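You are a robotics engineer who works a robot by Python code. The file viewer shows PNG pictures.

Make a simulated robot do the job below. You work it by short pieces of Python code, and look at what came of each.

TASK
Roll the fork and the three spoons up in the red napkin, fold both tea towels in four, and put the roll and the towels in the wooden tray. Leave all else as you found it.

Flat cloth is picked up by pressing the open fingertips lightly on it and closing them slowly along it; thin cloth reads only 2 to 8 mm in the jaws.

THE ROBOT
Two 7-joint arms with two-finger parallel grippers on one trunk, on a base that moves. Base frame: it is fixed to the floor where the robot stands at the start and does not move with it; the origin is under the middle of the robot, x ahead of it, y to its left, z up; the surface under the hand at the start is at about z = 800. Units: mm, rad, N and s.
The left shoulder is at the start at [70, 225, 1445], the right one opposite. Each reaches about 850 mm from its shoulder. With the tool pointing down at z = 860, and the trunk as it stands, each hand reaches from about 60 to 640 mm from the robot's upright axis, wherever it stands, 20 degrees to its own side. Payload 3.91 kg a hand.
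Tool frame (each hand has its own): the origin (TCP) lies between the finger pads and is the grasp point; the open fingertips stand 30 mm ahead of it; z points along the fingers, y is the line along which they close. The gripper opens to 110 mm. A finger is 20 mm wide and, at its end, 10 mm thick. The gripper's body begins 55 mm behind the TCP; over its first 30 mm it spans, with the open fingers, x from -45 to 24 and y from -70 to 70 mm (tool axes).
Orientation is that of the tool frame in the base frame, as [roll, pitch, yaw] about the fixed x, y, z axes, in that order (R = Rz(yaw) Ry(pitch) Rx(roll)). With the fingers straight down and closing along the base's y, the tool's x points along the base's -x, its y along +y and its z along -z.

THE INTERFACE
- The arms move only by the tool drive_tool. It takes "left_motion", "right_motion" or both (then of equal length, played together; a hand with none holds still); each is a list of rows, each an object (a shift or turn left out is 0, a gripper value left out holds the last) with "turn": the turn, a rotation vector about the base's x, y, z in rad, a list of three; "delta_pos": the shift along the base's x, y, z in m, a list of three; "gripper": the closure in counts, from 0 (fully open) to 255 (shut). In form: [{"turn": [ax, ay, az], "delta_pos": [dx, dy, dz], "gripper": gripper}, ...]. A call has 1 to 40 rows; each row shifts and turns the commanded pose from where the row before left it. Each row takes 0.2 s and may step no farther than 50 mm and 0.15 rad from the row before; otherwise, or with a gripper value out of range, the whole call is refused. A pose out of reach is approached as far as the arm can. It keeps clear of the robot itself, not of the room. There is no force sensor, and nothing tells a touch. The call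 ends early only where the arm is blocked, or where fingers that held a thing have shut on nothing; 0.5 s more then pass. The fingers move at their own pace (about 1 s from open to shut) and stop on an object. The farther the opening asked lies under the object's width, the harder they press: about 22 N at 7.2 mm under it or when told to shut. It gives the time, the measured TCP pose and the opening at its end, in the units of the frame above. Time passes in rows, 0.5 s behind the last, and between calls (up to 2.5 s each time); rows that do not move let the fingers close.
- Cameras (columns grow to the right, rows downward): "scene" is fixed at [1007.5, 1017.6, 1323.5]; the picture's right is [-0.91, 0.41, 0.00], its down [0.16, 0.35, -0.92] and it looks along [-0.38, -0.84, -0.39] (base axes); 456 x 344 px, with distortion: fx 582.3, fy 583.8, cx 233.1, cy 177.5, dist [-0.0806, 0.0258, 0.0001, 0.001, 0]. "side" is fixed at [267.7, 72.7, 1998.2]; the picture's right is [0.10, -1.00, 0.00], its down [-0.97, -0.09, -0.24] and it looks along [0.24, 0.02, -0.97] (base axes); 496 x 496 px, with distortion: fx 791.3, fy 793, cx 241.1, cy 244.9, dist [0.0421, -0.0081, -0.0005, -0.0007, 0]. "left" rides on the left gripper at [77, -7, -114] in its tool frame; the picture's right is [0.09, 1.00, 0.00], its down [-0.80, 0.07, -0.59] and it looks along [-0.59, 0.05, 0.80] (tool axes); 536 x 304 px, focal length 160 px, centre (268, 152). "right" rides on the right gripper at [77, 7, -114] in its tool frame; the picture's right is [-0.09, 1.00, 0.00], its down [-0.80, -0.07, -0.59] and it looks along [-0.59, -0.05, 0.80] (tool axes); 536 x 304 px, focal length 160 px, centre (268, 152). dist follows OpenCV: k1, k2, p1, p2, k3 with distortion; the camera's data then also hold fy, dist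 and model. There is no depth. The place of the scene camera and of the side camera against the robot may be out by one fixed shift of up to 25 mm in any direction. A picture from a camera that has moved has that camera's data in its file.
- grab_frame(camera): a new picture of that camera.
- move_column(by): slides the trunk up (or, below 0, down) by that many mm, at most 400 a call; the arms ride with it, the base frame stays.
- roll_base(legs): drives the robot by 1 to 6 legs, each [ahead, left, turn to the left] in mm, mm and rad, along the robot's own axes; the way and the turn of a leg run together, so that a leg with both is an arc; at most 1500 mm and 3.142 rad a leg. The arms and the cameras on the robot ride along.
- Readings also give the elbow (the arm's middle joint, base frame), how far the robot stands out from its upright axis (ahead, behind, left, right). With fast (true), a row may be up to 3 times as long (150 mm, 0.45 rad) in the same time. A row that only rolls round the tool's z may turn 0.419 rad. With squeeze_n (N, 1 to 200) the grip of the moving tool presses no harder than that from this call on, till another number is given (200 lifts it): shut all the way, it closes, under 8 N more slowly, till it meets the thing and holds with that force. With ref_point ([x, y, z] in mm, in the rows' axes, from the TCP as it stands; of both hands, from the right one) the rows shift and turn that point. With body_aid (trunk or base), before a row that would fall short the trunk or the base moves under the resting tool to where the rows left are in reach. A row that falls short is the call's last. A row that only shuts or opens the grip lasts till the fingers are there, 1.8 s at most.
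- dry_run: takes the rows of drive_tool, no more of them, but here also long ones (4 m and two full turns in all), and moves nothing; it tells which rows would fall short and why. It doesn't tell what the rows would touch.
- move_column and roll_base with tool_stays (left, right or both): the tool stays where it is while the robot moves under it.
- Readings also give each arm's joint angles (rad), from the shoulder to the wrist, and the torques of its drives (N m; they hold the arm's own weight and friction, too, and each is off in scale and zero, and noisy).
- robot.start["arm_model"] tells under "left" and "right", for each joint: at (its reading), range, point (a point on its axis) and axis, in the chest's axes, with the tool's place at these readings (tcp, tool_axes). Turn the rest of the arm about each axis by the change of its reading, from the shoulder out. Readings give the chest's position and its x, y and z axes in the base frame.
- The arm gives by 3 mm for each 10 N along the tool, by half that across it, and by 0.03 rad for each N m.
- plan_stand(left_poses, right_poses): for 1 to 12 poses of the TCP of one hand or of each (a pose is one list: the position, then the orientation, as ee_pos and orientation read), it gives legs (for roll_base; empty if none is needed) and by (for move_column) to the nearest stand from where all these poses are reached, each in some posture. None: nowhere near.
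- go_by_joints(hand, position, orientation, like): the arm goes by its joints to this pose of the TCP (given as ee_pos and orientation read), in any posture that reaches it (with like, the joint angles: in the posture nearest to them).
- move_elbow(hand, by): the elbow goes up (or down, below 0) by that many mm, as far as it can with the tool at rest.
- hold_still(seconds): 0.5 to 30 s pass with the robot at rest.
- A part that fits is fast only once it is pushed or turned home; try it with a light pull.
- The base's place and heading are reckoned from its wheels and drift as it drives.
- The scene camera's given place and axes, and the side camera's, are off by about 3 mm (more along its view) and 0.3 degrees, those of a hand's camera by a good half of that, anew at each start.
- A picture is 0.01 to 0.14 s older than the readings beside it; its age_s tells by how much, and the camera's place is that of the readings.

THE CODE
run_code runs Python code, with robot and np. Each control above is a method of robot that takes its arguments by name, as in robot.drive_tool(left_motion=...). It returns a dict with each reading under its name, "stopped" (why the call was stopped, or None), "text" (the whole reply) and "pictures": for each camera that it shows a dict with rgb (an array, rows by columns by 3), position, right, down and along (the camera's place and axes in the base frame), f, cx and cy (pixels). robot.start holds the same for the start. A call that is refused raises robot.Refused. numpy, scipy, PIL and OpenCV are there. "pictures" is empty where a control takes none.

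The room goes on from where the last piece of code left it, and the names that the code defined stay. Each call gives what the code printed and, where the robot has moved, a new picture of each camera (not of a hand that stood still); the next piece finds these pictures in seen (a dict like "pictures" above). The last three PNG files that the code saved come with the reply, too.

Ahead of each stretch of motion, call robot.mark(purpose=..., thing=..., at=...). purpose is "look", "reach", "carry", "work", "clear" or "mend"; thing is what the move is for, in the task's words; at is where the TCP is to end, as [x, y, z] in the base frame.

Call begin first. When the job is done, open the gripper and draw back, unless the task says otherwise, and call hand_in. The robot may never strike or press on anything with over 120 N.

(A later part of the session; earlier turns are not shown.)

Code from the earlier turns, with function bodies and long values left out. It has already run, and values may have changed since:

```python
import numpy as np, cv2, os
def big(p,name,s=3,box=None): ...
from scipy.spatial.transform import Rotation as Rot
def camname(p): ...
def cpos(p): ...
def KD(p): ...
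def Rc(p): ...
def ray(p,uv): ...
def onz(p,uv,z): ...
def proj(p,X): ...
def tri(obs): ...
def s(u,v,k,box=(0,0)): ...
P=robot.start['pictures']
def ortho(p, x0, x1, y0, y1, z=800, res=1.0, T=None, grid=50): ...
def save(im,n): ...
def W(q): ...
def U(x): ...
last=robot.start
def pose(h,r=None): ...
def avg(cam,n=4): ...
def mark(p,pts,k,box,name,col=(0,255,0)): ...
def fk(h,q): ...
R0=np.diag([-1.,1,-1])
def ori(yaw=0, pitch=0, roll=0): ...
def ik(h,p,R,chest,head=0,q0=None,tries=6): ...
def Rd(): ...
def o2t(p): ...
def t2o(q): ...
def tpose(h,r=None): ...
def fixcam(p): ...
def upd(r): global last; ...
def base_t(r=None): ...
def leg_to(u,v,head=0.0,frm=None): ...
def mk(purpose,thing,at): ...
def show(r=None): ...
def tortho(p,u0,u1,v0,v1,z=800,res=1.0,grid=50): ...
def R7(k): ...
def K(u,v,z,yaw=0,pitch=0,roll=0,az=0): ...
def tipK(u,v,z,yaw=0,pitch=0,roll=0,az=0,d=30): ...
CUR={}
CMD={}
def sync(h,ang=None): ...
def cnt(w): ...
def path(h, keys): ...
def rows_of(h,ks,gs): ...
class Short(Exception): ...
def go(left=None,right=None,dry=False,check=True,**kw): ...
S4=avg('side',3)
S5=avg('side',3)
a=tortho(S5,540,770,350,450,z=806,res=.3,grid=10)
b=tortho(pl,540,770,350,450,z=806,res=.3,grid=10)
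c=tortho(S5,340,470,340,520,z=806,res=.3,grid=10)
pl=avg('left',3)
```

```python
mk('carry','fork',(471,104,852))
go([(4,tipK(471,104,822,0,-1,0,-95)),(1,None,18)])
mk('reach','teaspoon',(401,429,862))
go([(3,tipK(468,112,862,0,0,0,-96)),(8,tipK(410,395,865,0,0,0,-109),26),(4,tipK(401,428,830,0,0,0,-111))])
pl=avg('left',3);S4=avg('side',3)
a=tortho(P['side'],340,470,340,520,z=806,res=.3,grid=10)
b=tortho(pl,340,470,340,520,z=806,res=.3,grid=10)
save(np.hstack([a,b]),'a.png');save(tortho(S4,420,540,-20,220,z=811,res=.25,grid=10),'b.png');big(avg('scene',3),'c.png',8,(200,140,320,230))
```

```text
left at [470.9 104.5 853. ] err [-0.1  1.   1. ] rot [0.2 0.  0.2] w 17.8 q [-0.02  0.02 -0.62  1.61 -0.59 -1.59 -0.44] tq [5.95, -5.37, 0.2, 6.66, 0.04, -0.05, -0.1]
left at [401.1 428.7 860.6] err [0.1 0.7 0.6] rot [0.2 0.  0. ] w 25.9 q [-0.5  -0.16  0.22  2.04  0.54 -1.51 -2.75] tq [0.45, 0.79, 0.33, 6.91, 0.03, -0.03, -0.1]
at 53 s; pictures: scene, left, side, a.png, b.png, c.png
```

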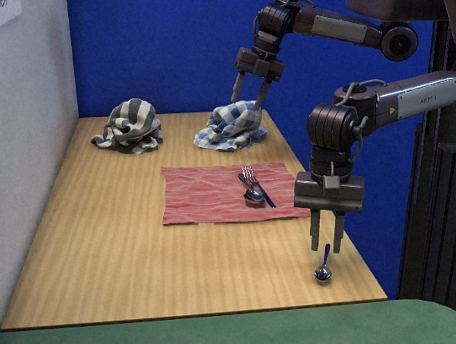

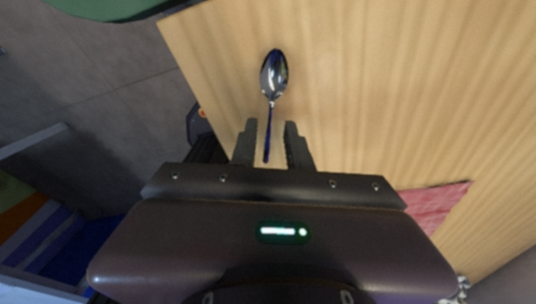

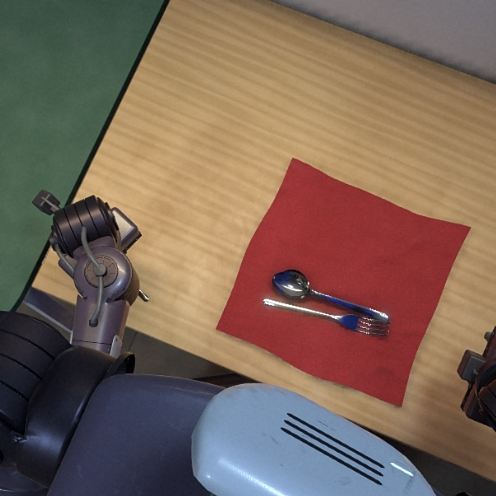

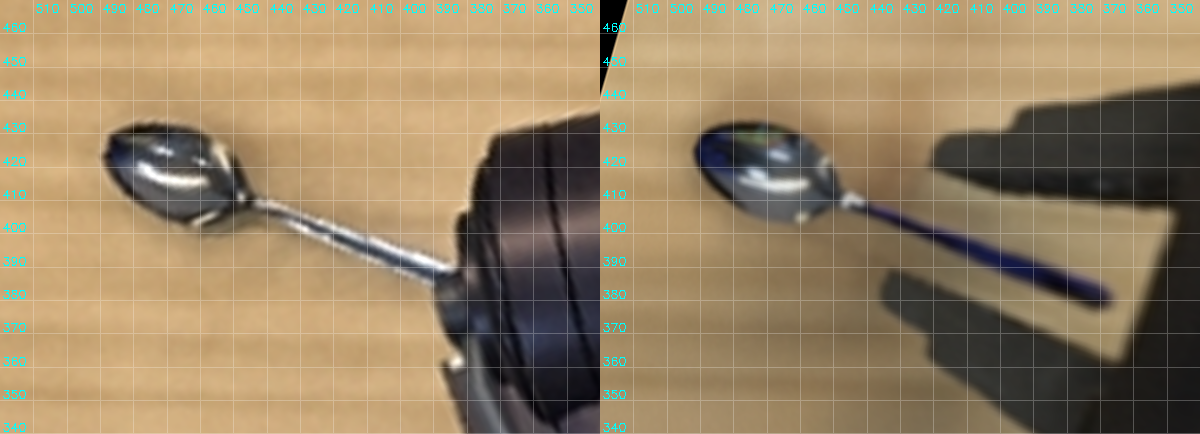

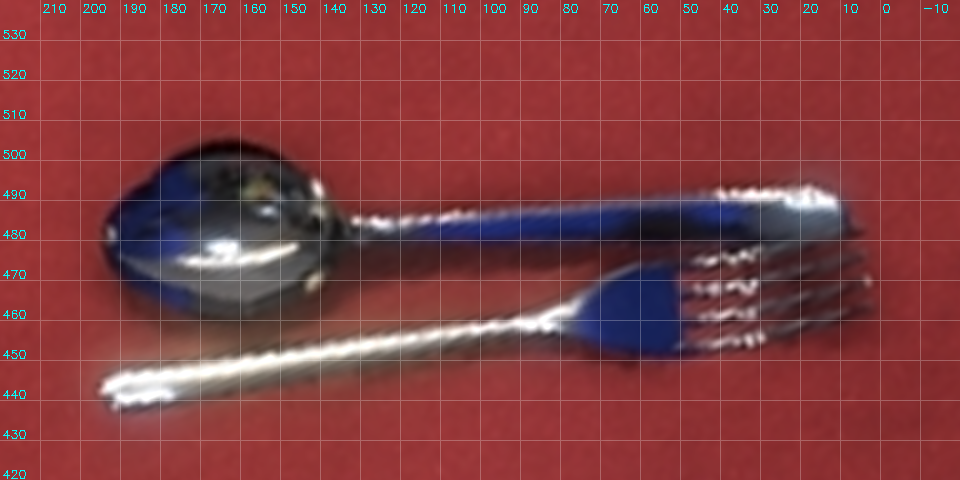

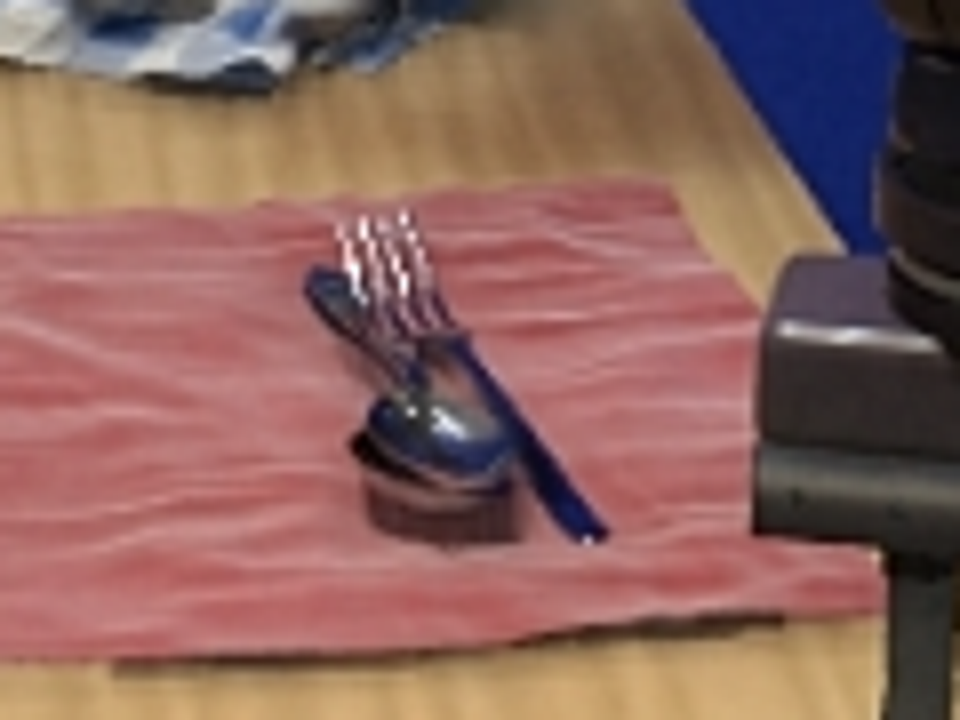

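```python
mk('reach','teaspoon',(402,428,831))
go([(4,tipK(402,427,800.5,0,0,0,-110.5),24),(1,None,0)])
assert last['left_gripper_width']>2
mk('carry','teaspoon',(502,66,843))
go([(3,tipK(408,415,842,0,0,0,-109)),(9,tipK(495,90,856,0,0,0,-92)),(6,tipK(501,68,812,0,0,0,-91))])
pl=avg('left',3);big(pl,'b.png',5,(170,0,380,190));big(avg('scene',3),'c.png',8,(200,140,320,230))
```

```text
Traceback (most recent call last):
  File "code26", line 3, in <module>
    go([(4,tipK(402,427,800.5,0,0,0,-110.5),24),(1,None,0)])
    ~~^^^^^^^^^^^^^^^^^^^^^^^^^^^^^^^^^^^^^^^^^^^^^^^^^^^^^^
  File "code18", line 19, in go
    if 'every row' not in tx: raise Short(tx)
                              ^^^^^^^^^^^^^^^
Short: left hand would fall short: row 1, 2, 3, 4 (row 1: the arm would meet the robot's body; short by 6.0 mm and 0.0 rad; another posture of the arm reaches the last pose; with body_aid the robot looks for a place from which the rows are in reach)
at 53 s; pictures: scene, side
```

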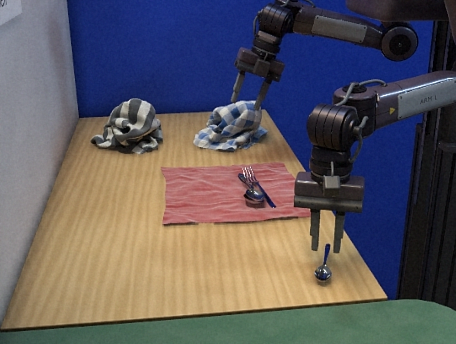

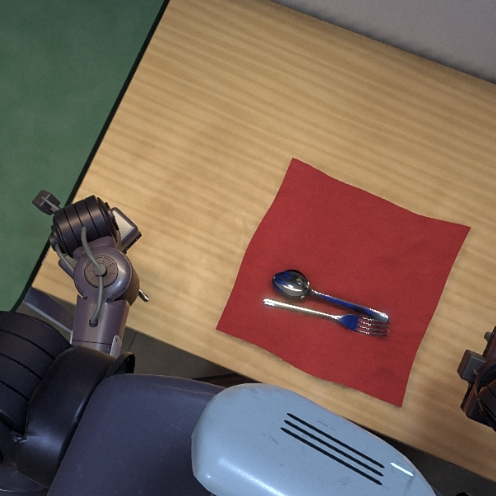

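```python
r=upd(robot.move_elbow(hand='left',by=20));print(r['left_joint angles'],r['left_elbow']);sync('left')
go([(4,tipK(402,427,800.5,0,0,0,-110.5),24),(1,None,0)])
assert last['left_gripper_width']>2
mk('carry','teaspoon',(502,66,843))
go([(3,tipK(408,415,842,0,0,0,-109)),(9,tipK(495,90,856,0,0,0,-92)),(6,tipK(501,68,812,0,0,0,-91))])
pl=avg('left',3);big(pl,'b.png',5,(170,0,380,190));big(avg('scene',3),'c.png',8,(200,140,320,230))
```

```text
[-0.497, -0.159, 0.225, 2.037, 0.539, -1.506, -2.747] [156.0, 269.0, 1091.0]
Traceback (most recent call last):
  File "code27", line 3, in <module>
    go([(4,tipK(402,427,800.5,0,0,0,-110.5),24),(1,None,0)])
    ~~^^^^^^^^^^^^^^^^^^^^^^^^^^^^^^^^^^^^^^^^^^^^^^^^^^^^^^
  File "code18", line 19, in go
    if 'every row' not in tx: raise Short(tx)
                              ^^^^^^^^^^^^^^^
Short: left hand would fall short: row 1, 2, 3 (row 1: the arm would meet the robot's body; short by 7.0 mm and 0.0 rad; another posture of the arm reaches the last pose; with body_aid the robot looks for a place from which the rows are in reach)
at 53 s; pictures: scene, side
```

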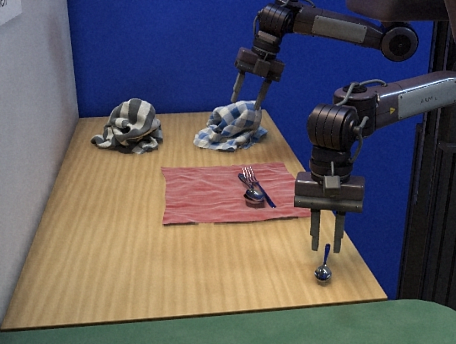

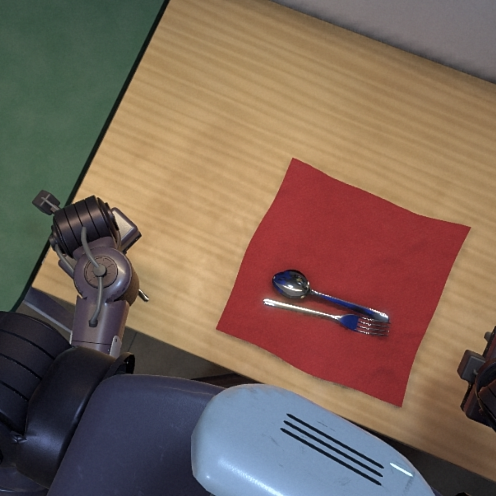

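```python
print(last['text'])
for ks in ([(2,tipK(402,427,800.5,0,0,0,-110.5),24)],[(4,tipK(402,427,800.5,0,0,-3,-110.5),24)],[(4,tipK(402,427,800.5,0,-5,0,-110.5),24)],[(4,tipK(402,427,800.5,0,5,0,-110.5),24)],[(4,tipK(402,427,800.5,0,0,3,-110.5),24)],[(4,tipK(404,432,800.5,0,0,0,-110.5),24)]):
    go(ks,dry=True)
def chest(): 
    return o2t(last['chest position']),base_t()[2]
q=np.array(last['left_joint angles']);q[1]=.15;q[2]=0
print(ik('left',*tpose('left'),*chest(),q0=q,tries=1))
```

```text
time_s: 53.1
left_ee_pos: [505.9, 300.8, 860.7]
left_orientation: [-3.138, -0.003, 0.915]
left_gripper_width: 25.9
left_joint angles: [-0.497, -0.159, 0.225, 2.037, 0.539, -1.506, -2.747]
left_joint torques: [0.68, 0.87, 0.04, 6.96, 0.02, 0.06, -0.09]
left_elbow: [156.0, 269.0, 1091.0]
right_ee_pos: [398.1, -228.7, 965.8]
right_orientation: [-2.793, 0.002, -1.862]
right_gripper_width: 50.3
right_joint angles: [-0.51, 0.012, 0.272, 2.34, -1.258, -1.347, -0.487]
right_joint torques: [1.22, 0.99, 0.94, 11.09, 0.51, 0.14, -0.12]
right_elbow: [32.9, -129.0, 1090.0]
trunk travel left (down, up): [-856.0, 84.0]
robot x, y, heading: [154.4, 79.7, -0.288]
stands out: [360.0, 260.0, 410.0, 350.0]
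chest position: [158.5, 78.4, 1361.2]
chest axes: [[0.9585, -0.2852, -0.0012], [0.2852, 0.9585, 0.0001], [0.0011, -0.0004, 1.0]]
2 left hand would fall short: row 1, 2 (row 1: the arm would meet the robot's body; short by 14.0 mm and 0.0 rad; another posture of the arm reaches the last pose; with body_aid the robot looks for a place from which the rows are in reach)
4 every row is in reach
4 left hand would fall short: row 1, 2, 3, 4 (row 1: the arm would meet the robot's body; short by 4.0 mm and 0.017 rad; another posture of the arm reaches the last pose; with body_aid the robot looks for a place from which the rows are in reach)
4 left hand would fall short: row 1, 2, 3, 4 (row 1: the arm would meet the robot's body; short by 5.0 mm and 0.017 rad; another posture of the arm reaches the last pose; with body_aid the robot looks for a place from which the rows are in reach)
4 left hand would fall short: row 1, 2, 3, 4 (row 1: the arm would meet the robot's body; short by 6.0 mm and 0.017 rad; another posture of the arm reaches the last pose; with body_aid the robot looks for a place from which the rows are in reach)
4 left hand would fall short: row 1, 2, 3, 4 (row 1: the arm would meet the robot's body; short by 5.0 mm and 0.0 rad; another posture of the arm reaches the last pose; with body_aid the robot looks for a place from which the rows are in reach)
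(np.float64(0.0004943311351676805), array([-0.49, -0.14,  0.21,  2.02,  0.59, -1.51, -2.78]))
at 53 s; pictures: scene, side
```

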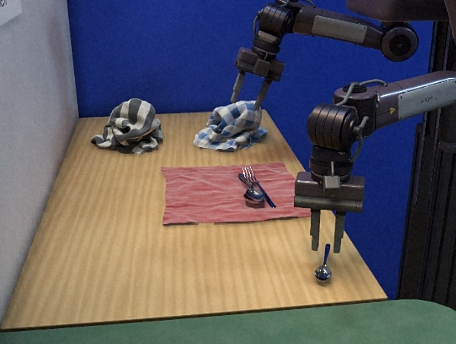

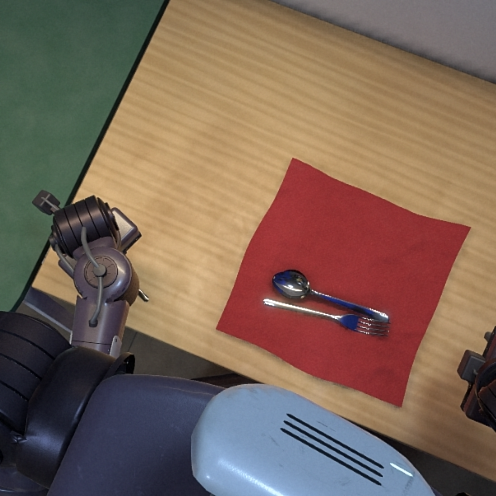

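```python
mk('reach','teaspoon',(402,428,831))
go([(4,tipK(402,427,801,0,0,-3,-110.5),24),(1,None,0)])
assert last['left_gripper_width']>2
mk('carry','teaspoon',(502,66,843))
go([(3,tipK(410,412,842,0,0,-3,-109)),(9,tipK(495,90,856,0,0,-3,-92)),(6,tipK(501,68,813,0,0,-3,-91))])
pl=avg('left',3);big(pl,'b.png',5,(170,0,380,190));big(avg('scene',3),'c.png',8,(200,140,320,230))
```

```text
left at [403.6 427.2 831. ] err [0.2 0.8 0. ] rot [-0.2 -0.3 -0.1] w 5.2 q [-0.46 -0.14  0.21  1.92  0.53 -1.47 -2.71] tq [1.25, -0.15, 0.1, 7.12, 0.09, 0.06, -0.09]
stretched 1.04 rows 21
left at [502.4  68.  842.5] err [-0.2 -0.  -0.5] rot [0.2 0.  0.1] w 5.2 q [ 0.07 -0.1  -0.72  1.42  0.12 -1.58 -0.99] tq [7.37, -6.75, -0.35, 7.44, 0.04, 0.08, -0.06]
at 61 s; pictures: scene, left, side, b.png, c.png
```

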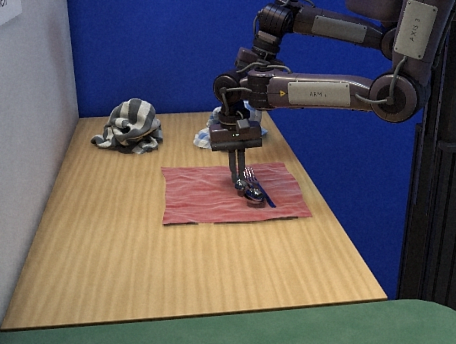

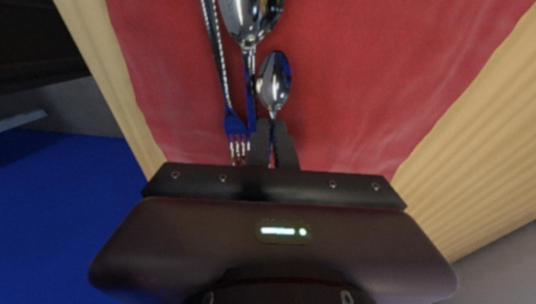

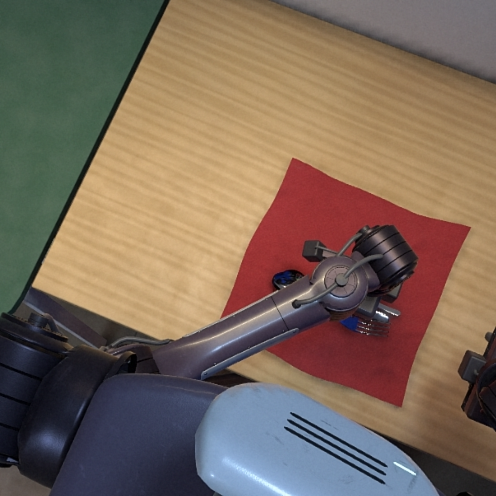

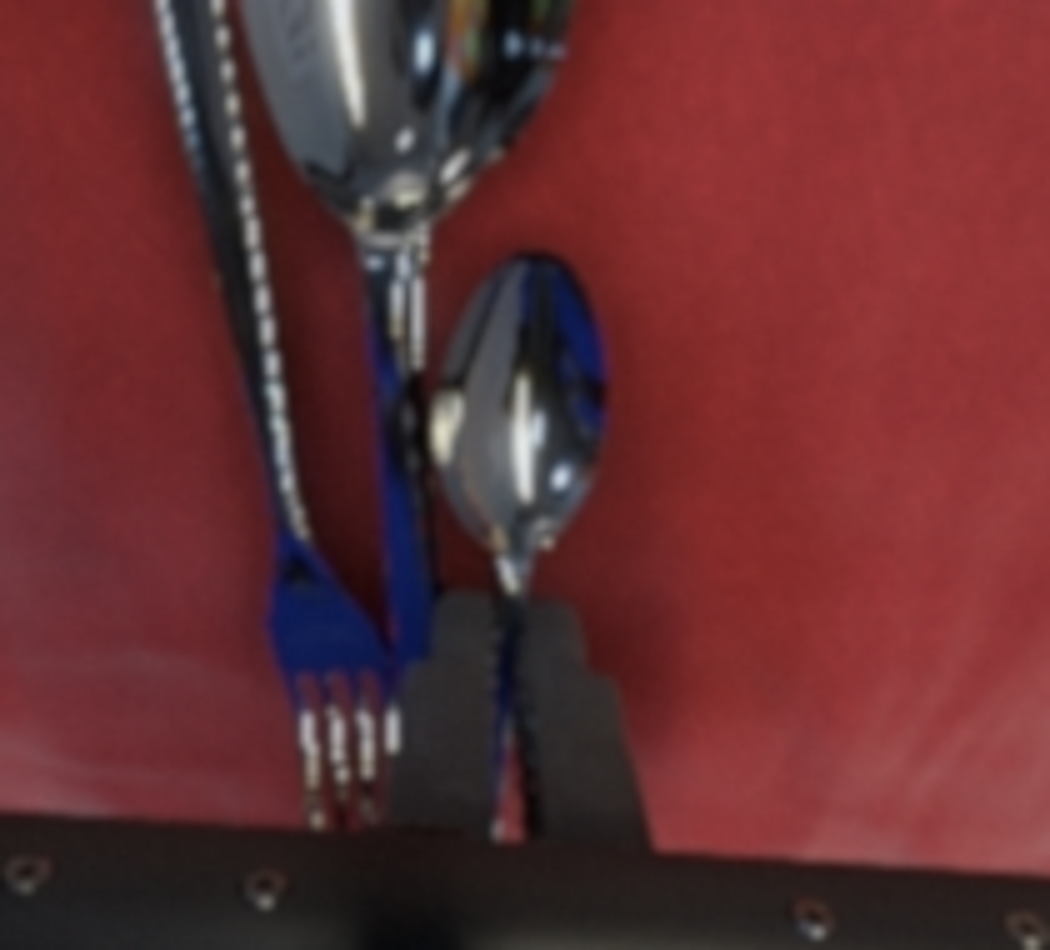

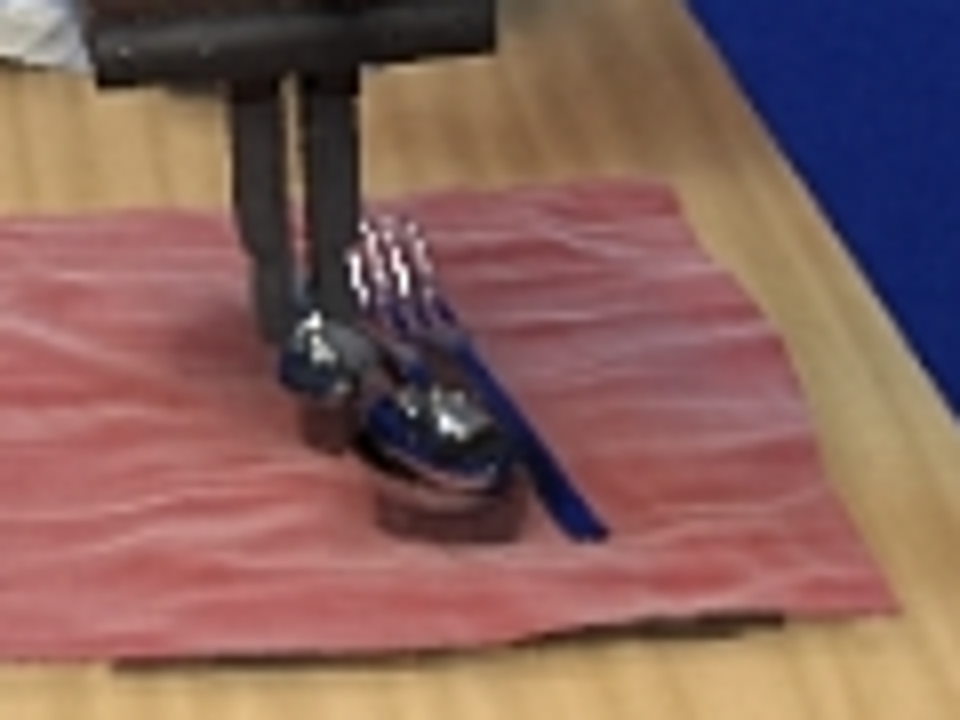

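```python
def repar(h,az=0.0):
    R=Rot.from_euler('z',-az,degrees=True).as_matrix()@CMD[h][1]@R0.T
    a=Rot.from_matrix(R).as_euler('XYZ',degrees=True)
    y=a[2];ref=CUR[h][3]+CUR[h][6]-az;y+=360*round((ref-y)/360)
    CUR[h]=np.r_[CUR[h][:3],y,-a[1],a[0],az];assert np.allclose(R7(CUR[h]),CMD[h][1],atol=1e-3)
go([(2,tipK(501,68,811,0,0,-3,-91)),(1,None,14)])
repar('left');print(CUR['left'])
mk('reach','red napkin, near edge',(394,205,850))
go([(3,tipK(499,74,858,-90,0)),(7,tipK(410,195,858,-90,3),32),(4,tipK(395,205,818,-90,0))],
   [(3,None),(7,tipK(410,-25,870,90,6),32),(4,tipK(392,-10,818,90,0))])
pl=avg('left',3);pr=avg('right',3)
a=tortho(pl,340,540,100,300,z=800,res=.3,grid=10);b=tortho(pr,340,540,-100,100,z=800,res=.3,grid=10)
save(np.hstack([a,b]),'a.png')
```

```text
left at [502.4  67.5 840.7] err [-0.2 -0.4 -0.3] rot [0.2 0.1 0.1] w 14.1 q [ 0.07 -0.1  -0.72  1.41  0.12 -1.57 -0.99] tq [7.12, -6.33, -0.32, 6.59, -0.03, -0.1, -0.1]
[502.57  67.97 840.96 -91.    -3.     0.05   0.  ]
left at [395.  204.8 847.2] err [ 0.  -0.2 -0.8] rot [ 0.3 -0.4 -0. ] w 31.8 q [-0.39  0.28 -0.6   1.97  0.12 -1.49 -1.03] tq [1.97, -1.55, -0.01, 6.86, 0.07, -0.03, -0.05]
right at [392.2  -8.5 848.5] err [0.2 1.5 0.5] rot [-0.1 -0.   0.2] w 32.2 q [-0.4   0.22 -0.26  1.96 -1.01 -1.46 -0.24] tq [1.74, -0.81, 0.83, 11.17, 0.03, -0.07, -0.09]
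at 66 s; pictures: scene, right, left, side, a.png
```

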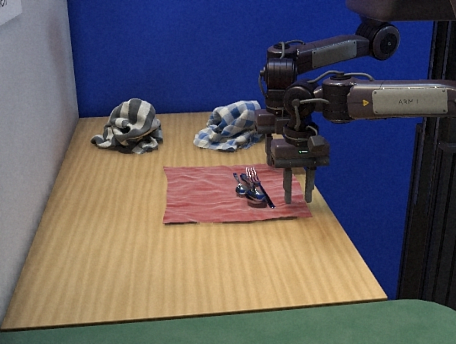

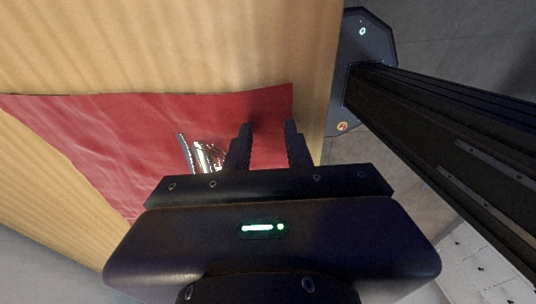

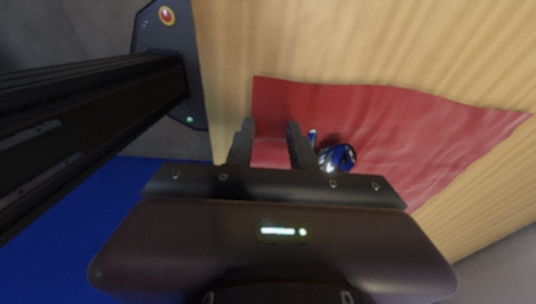

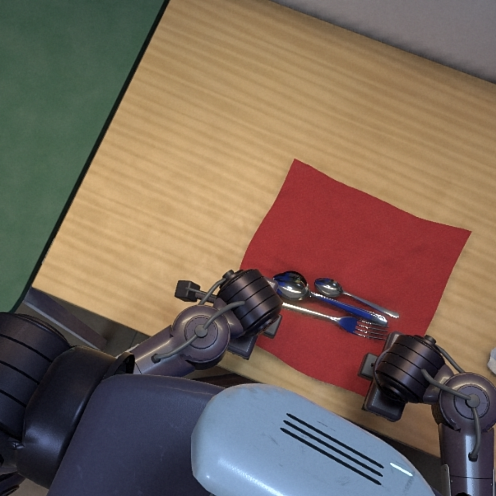

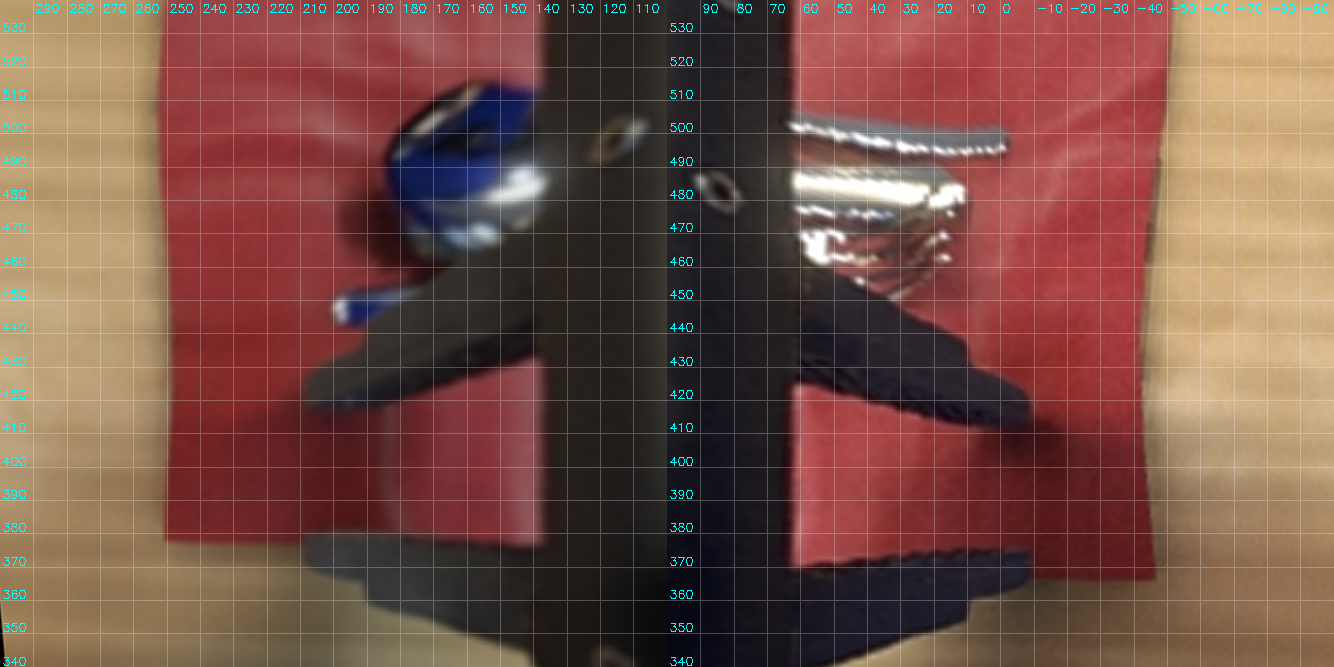

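```python
mk('reach','red napkin, near edge',(397,210,827))
go([(5,tipK(397,210,797,-90,0))],[(5,tipK(388,-6,797,90,0))])
```

```text
left at [397.1 208.4 830.9] err [ 0.1 -1.6  3.9] rot [ 0.2 -0.3 -0.1] w 32.2 q [-0.39  0.26 -0.57  1.92  0.1  -1.44 -1.05] tq [-0.65, -0.09, 0.66, 3.1, 0.02, 0.52, -0.13]
right at [388.6  -4.9 831.2] err [0.6 1.1 4.2] rot [-0.2 -0.1  0.1] w 32.2 q [-0.35  0.32 -0.37  1.91 -0.93 -1.39 -0.19] tq [1.02, -0.06, 0.37, 6.47, -0.01, 0.52, -0.07]
at 67 s; pictures: scene, right, left, side
```

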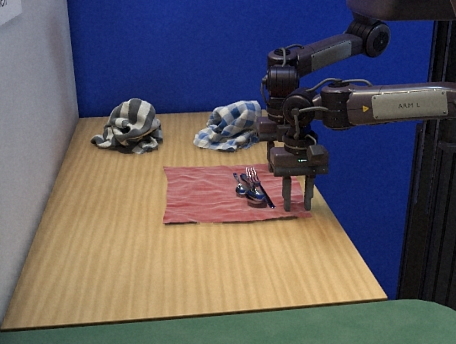

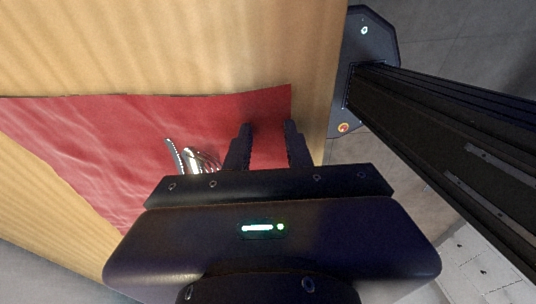

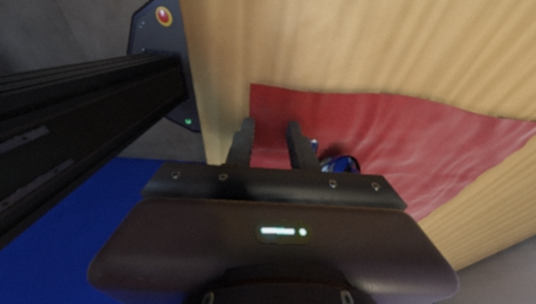

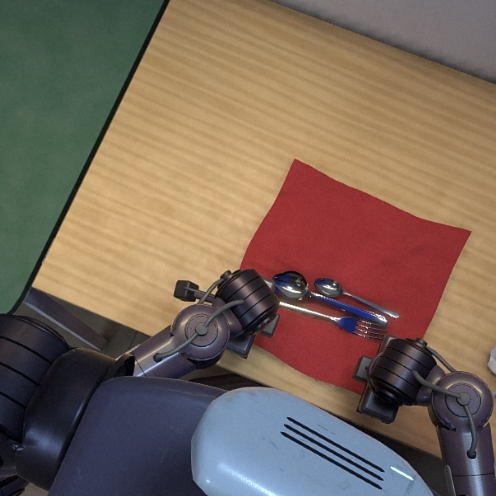

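```python
mk('work','red napkin, near edge',(409,210,830))
r=go([(1,tipK(397,210,799,-90,0))],[(1,tipK(388,-6,799,90,0))])
e=tpose('left')[0][2]-CMD['left'][0][2]
if e<3:
    go([(8,tipK(409,210,799.5,-90,0),(0,)),(1,None,0)],[(8,tipK(400,-6,799.5,90,0),(0,)),(1,None,0)])
big(avg('left',2),'a.png',5,(170,40,400,190));big(avg('right',2),'b.png',5,(130,40,360,190));big(avg('scene',3),'c.png',8,(200,140,330,230))
```

```text
left at [397.3 208.5 830.8] err [ 0.3 -1.5  1.8] rot [ 0.1 -0.1 -0.1] w 32.2 q [-0.4   0.25 -0.56  1.92  0.1  -1.45 -1.06] tq [0.54, 0.31, 0.05, 5.04, 0.17, 0.15, -0.07]
right at [388.5  -4.7 831.2] err [0.5 1.3 2.2] rot [-0.1 -0.   0.1] w 32.2 q [-0.35  0.31 -0.36  1.91 -0.93 -1.4  -0.19] tq [0.98, 0.4, 0.72, 8.88, -0.11, 0.13, -0.1]
left at [409.1 209.4 830.9] err [ 0.1 -0.6  1.4] rot [-0.  -0.1 -0.1] w 1.9 q [-0.38  0.23 -0.54  1.9   0.08 -1.46 -1.08] tq [1.64, -1.15, 0.14, 5.7, 0.09, 0.24, -0.09]
right at [400.2  -3.5 831.3] err [0.2 2.5 1.8] rot [0.1 0.2 0.2] w 4.1 q [-0.33  0.26 -0.33  1.88 -0.96 -1.41 -0.22] tq [2.53, -0.08, 0.92, 9.31, 0.19, 0.09, -0.1]
at 75 s; pictures: scene, right, left, side, a.png, b.png, c.png
```

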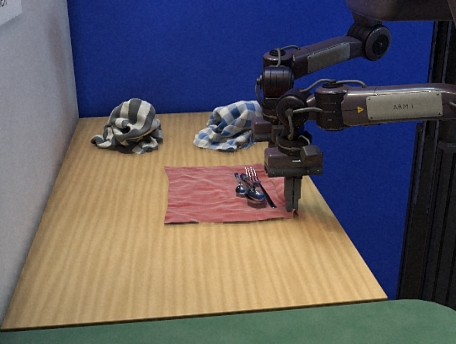

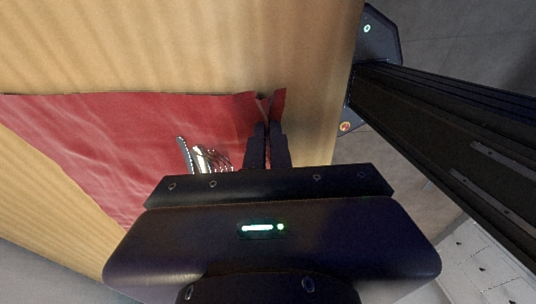

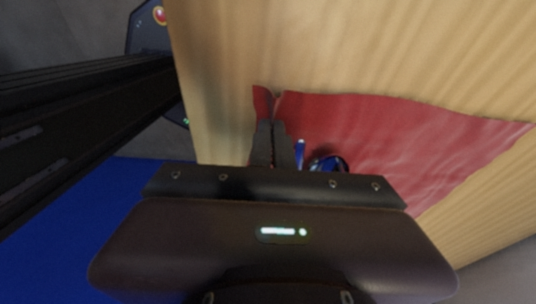

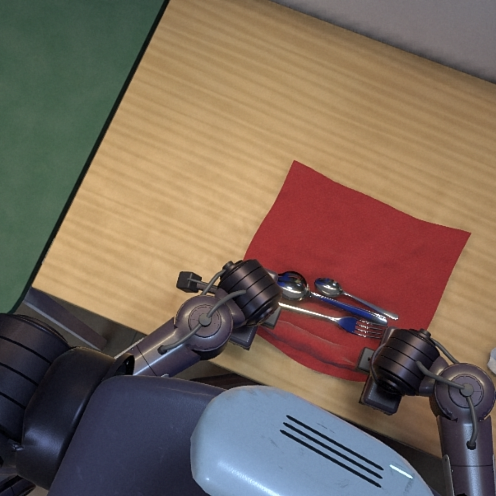

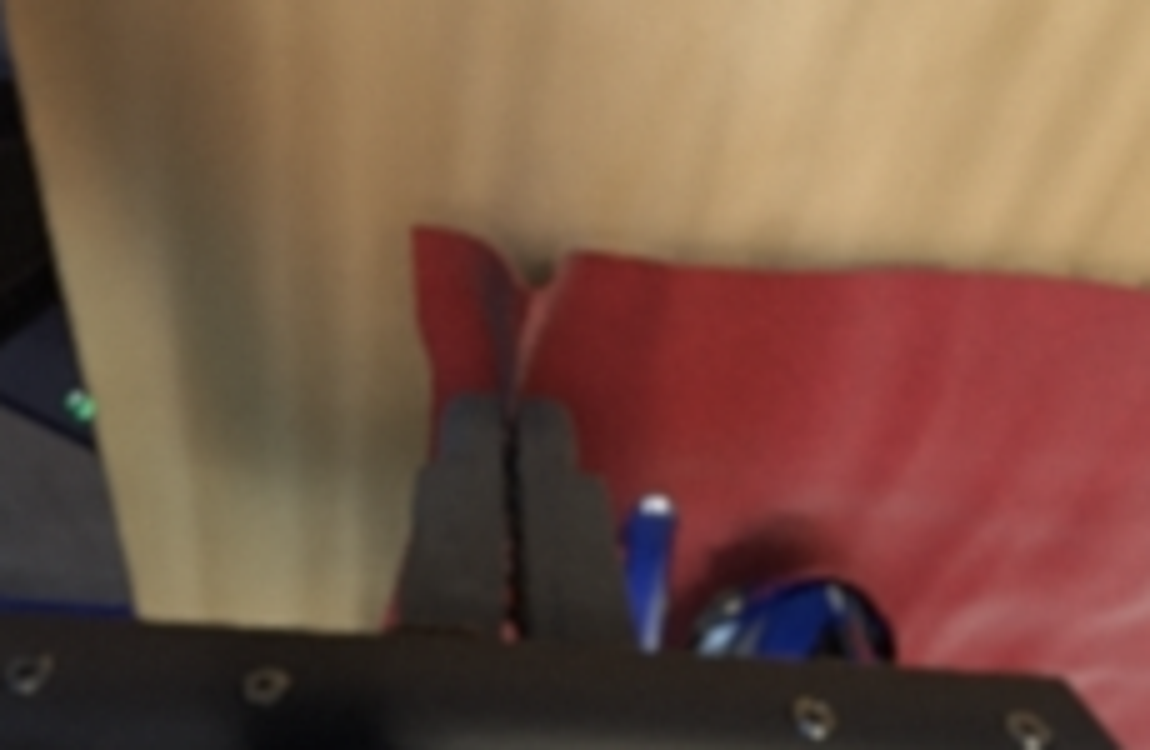

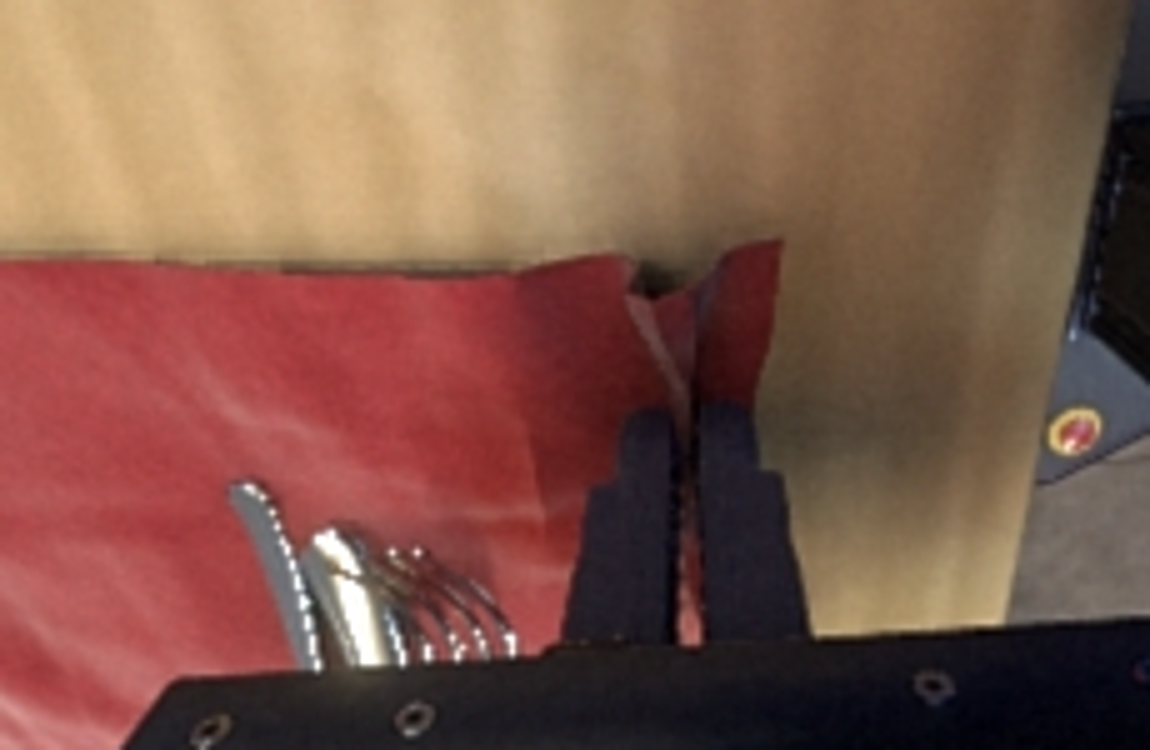

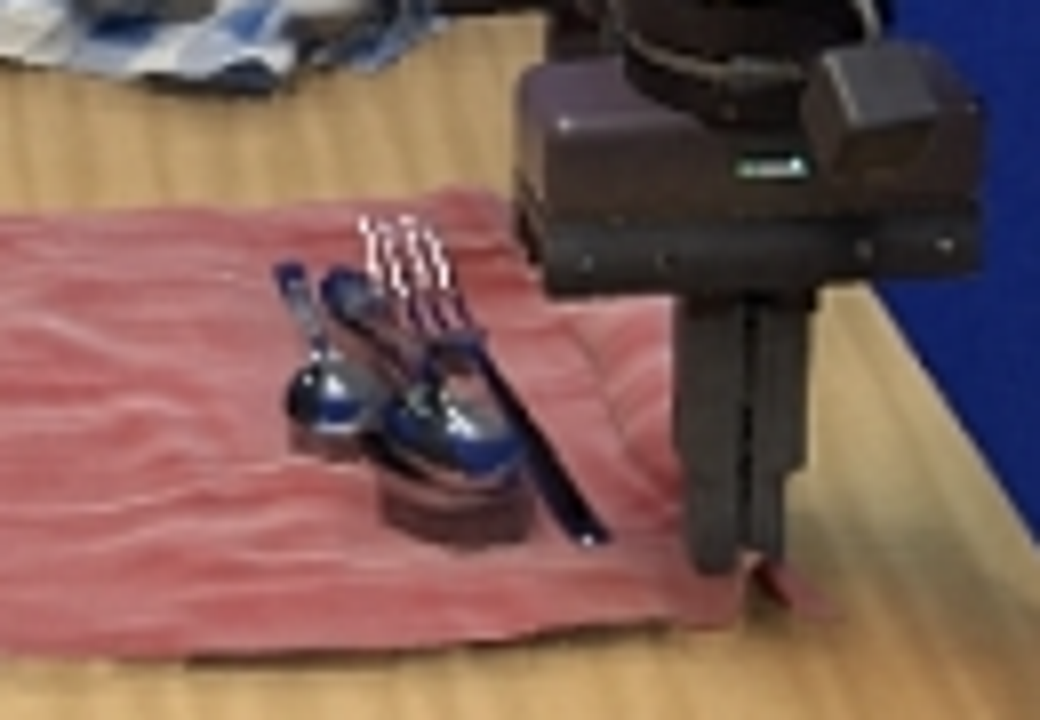

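```python
mk('work','red napkin, first turn over the cutlery',(505,210,865))
go([(3,tipK(420,210,826,-90,0)),(4,tipK(458,210,846,-90,-4)),(5,tipK(500,210,838,-90,-12))],
   [(3,tipK(411,-5,826,90,0)),(4,tipK(450,-5,846,90,-4)),(5,tipK(492,-5,838,90,-12))])
def look3(box=(200,140,330,230)):
    big(avg('left',2),'a.png',4,(130,0,430,190));big(avg('right',2),'b.png',4,(110,0,410,190));big(avg('scene',3),'c.png',8,box)
look3()
```

```text
left at [506.3 209.4 866.8] err [ 0.  -0.6 -0.5] rot [ 0.3 -0.5 -0.1] w 1.9 q [-0.06 -0.02 -0.36  1.65  0.1  -1.8  -1.31] tq [7.06, -2.91, -0.35, 6.95, 0.03, -0.06, -0.1]
right at [498.4  -2.6 868.1] err [0.2 2.4 0.8] rot [ 0.4 -0.2  0.2] w 1.9 q [-0.12 -0.11 -0.12  1.7  -0.4  -1.82 -1.06] tq [6.42, -2.6, -1.26, 11.52, -0.08, -0.19, -0.06]
at 79 s; pictures: scene, right, left, side, a.png, b.png, c.png
```

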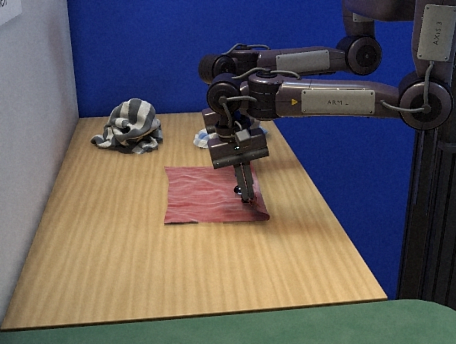

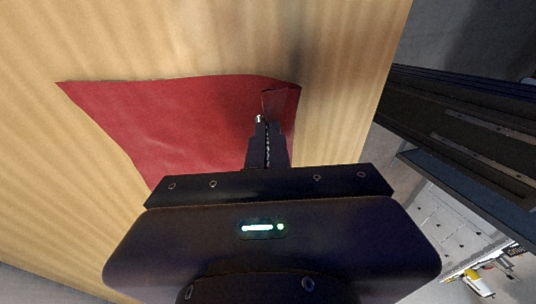

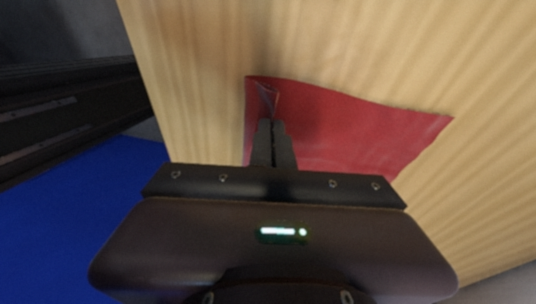

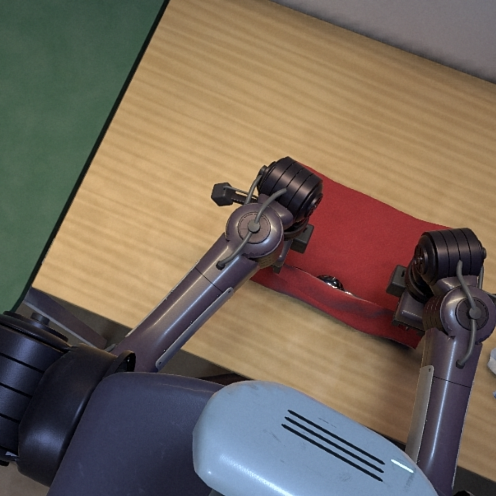

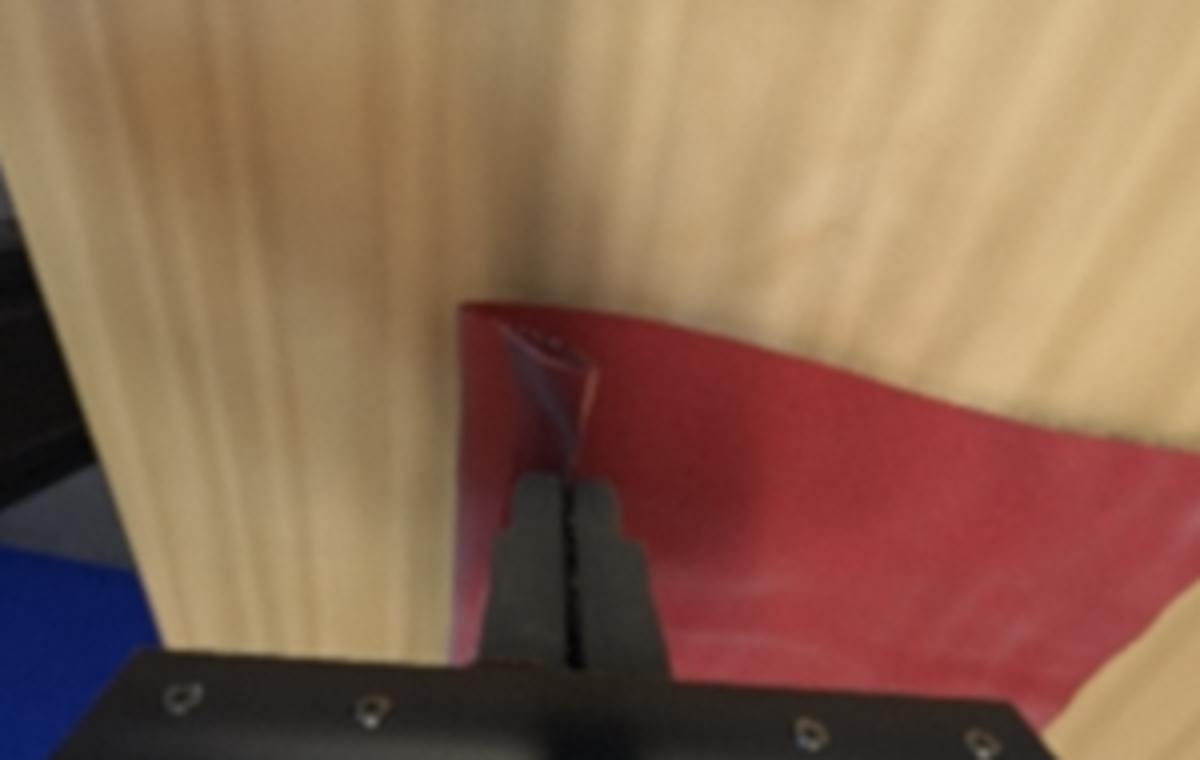

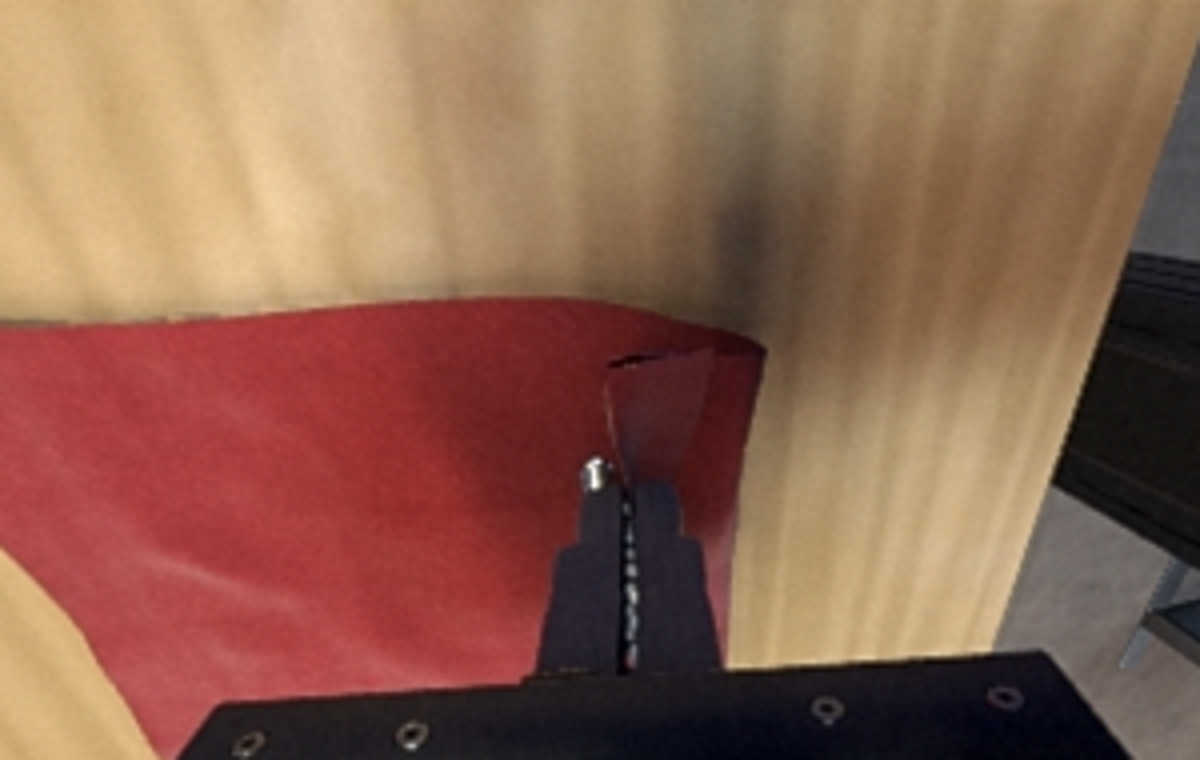

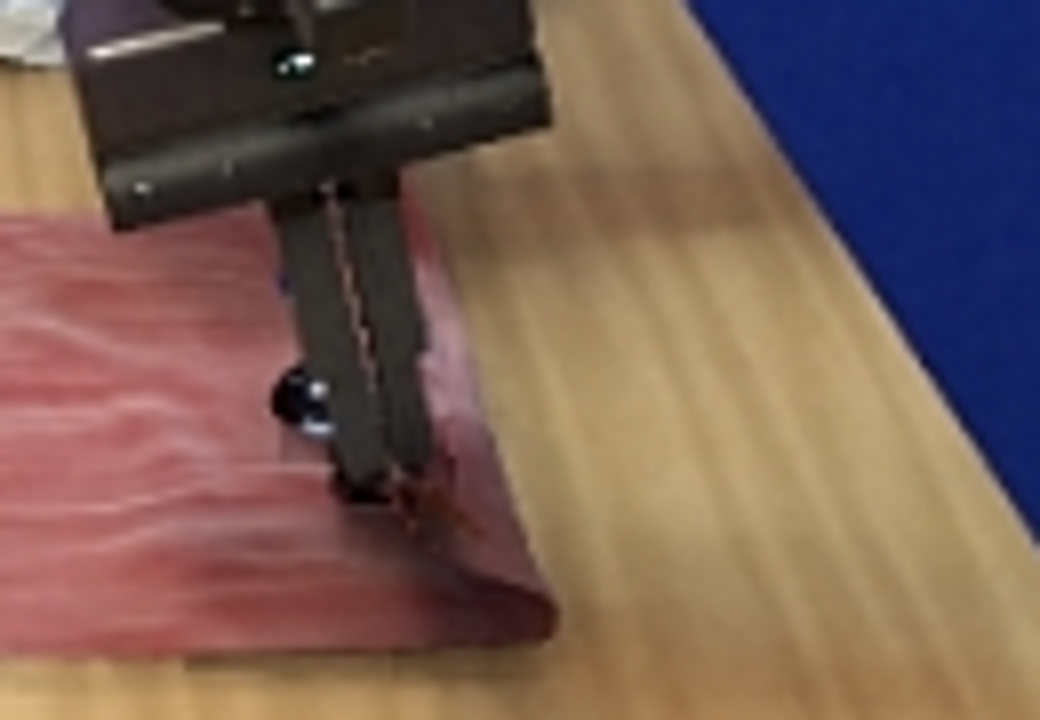

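```python
S6=avg('side',4)
im=tortho(S6,400,690,-80,280,z=815,res=.3,grid=20)
save(np.clip(im.astype(float)*1.4,0,255).astype(np.uint8),'a.png')
```

```text
at 79 s; pictures: a.png
```

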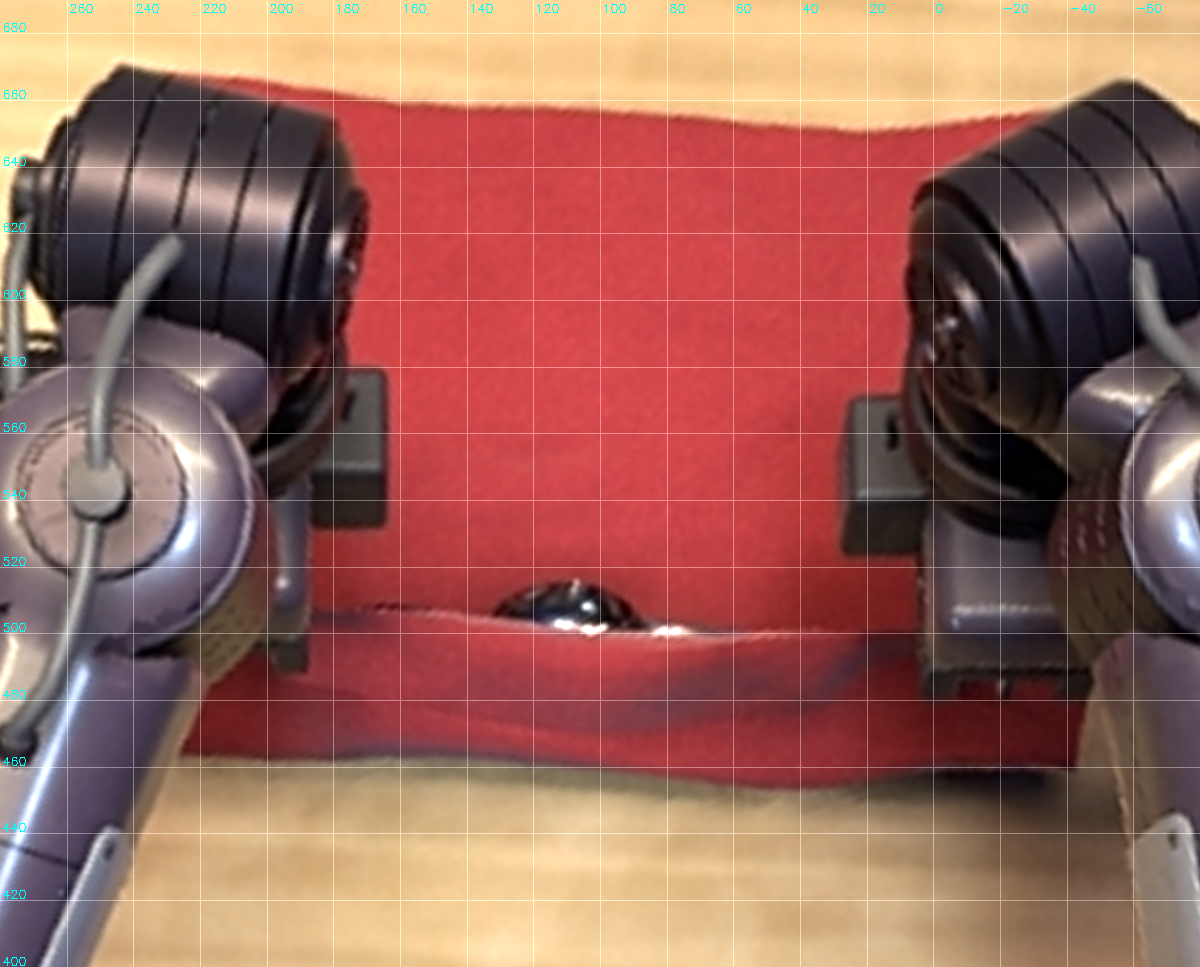

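```python
mk('work','red napkin, first turn over the cutlery',(536,210,850))
go([(4,tipK(519,210,831,-90,-16)),(3,tipK(528,209,820,-90,-19))],
   [(4,tipK(513,-5,831,90,-16)),(3,tipK(523,-4,820,90,-19))])
look3((180,140,310,230))
```

```text
left at [538.7 208.5 848. ] err [ 0.9 -0.5 -0.4] rot [ 0.3 -0.2 -0.2] w 1.9 q [ 0.11 -0.1  -0.28  1.39  0.08 -1.84 -1.36] tq [9.71, -3.99, -0.59, 6.56, -0.07, -0.16, -0.01]
right at [533.4  -1.9 848.3] err [ 0.7  2.1 -0.1] rot [0.2 0.1 0.2] w 1.9 q [ 0.08 -0.14 -0.07  1.42 -0.37 -1.86 -1.1 ] tq [9.64, -2.36, -1.42, 11.16, 0.03, -0.43, 0.0]
at 80 s; pictures: scene, right, left, side, a.png, b.png, c.png
```

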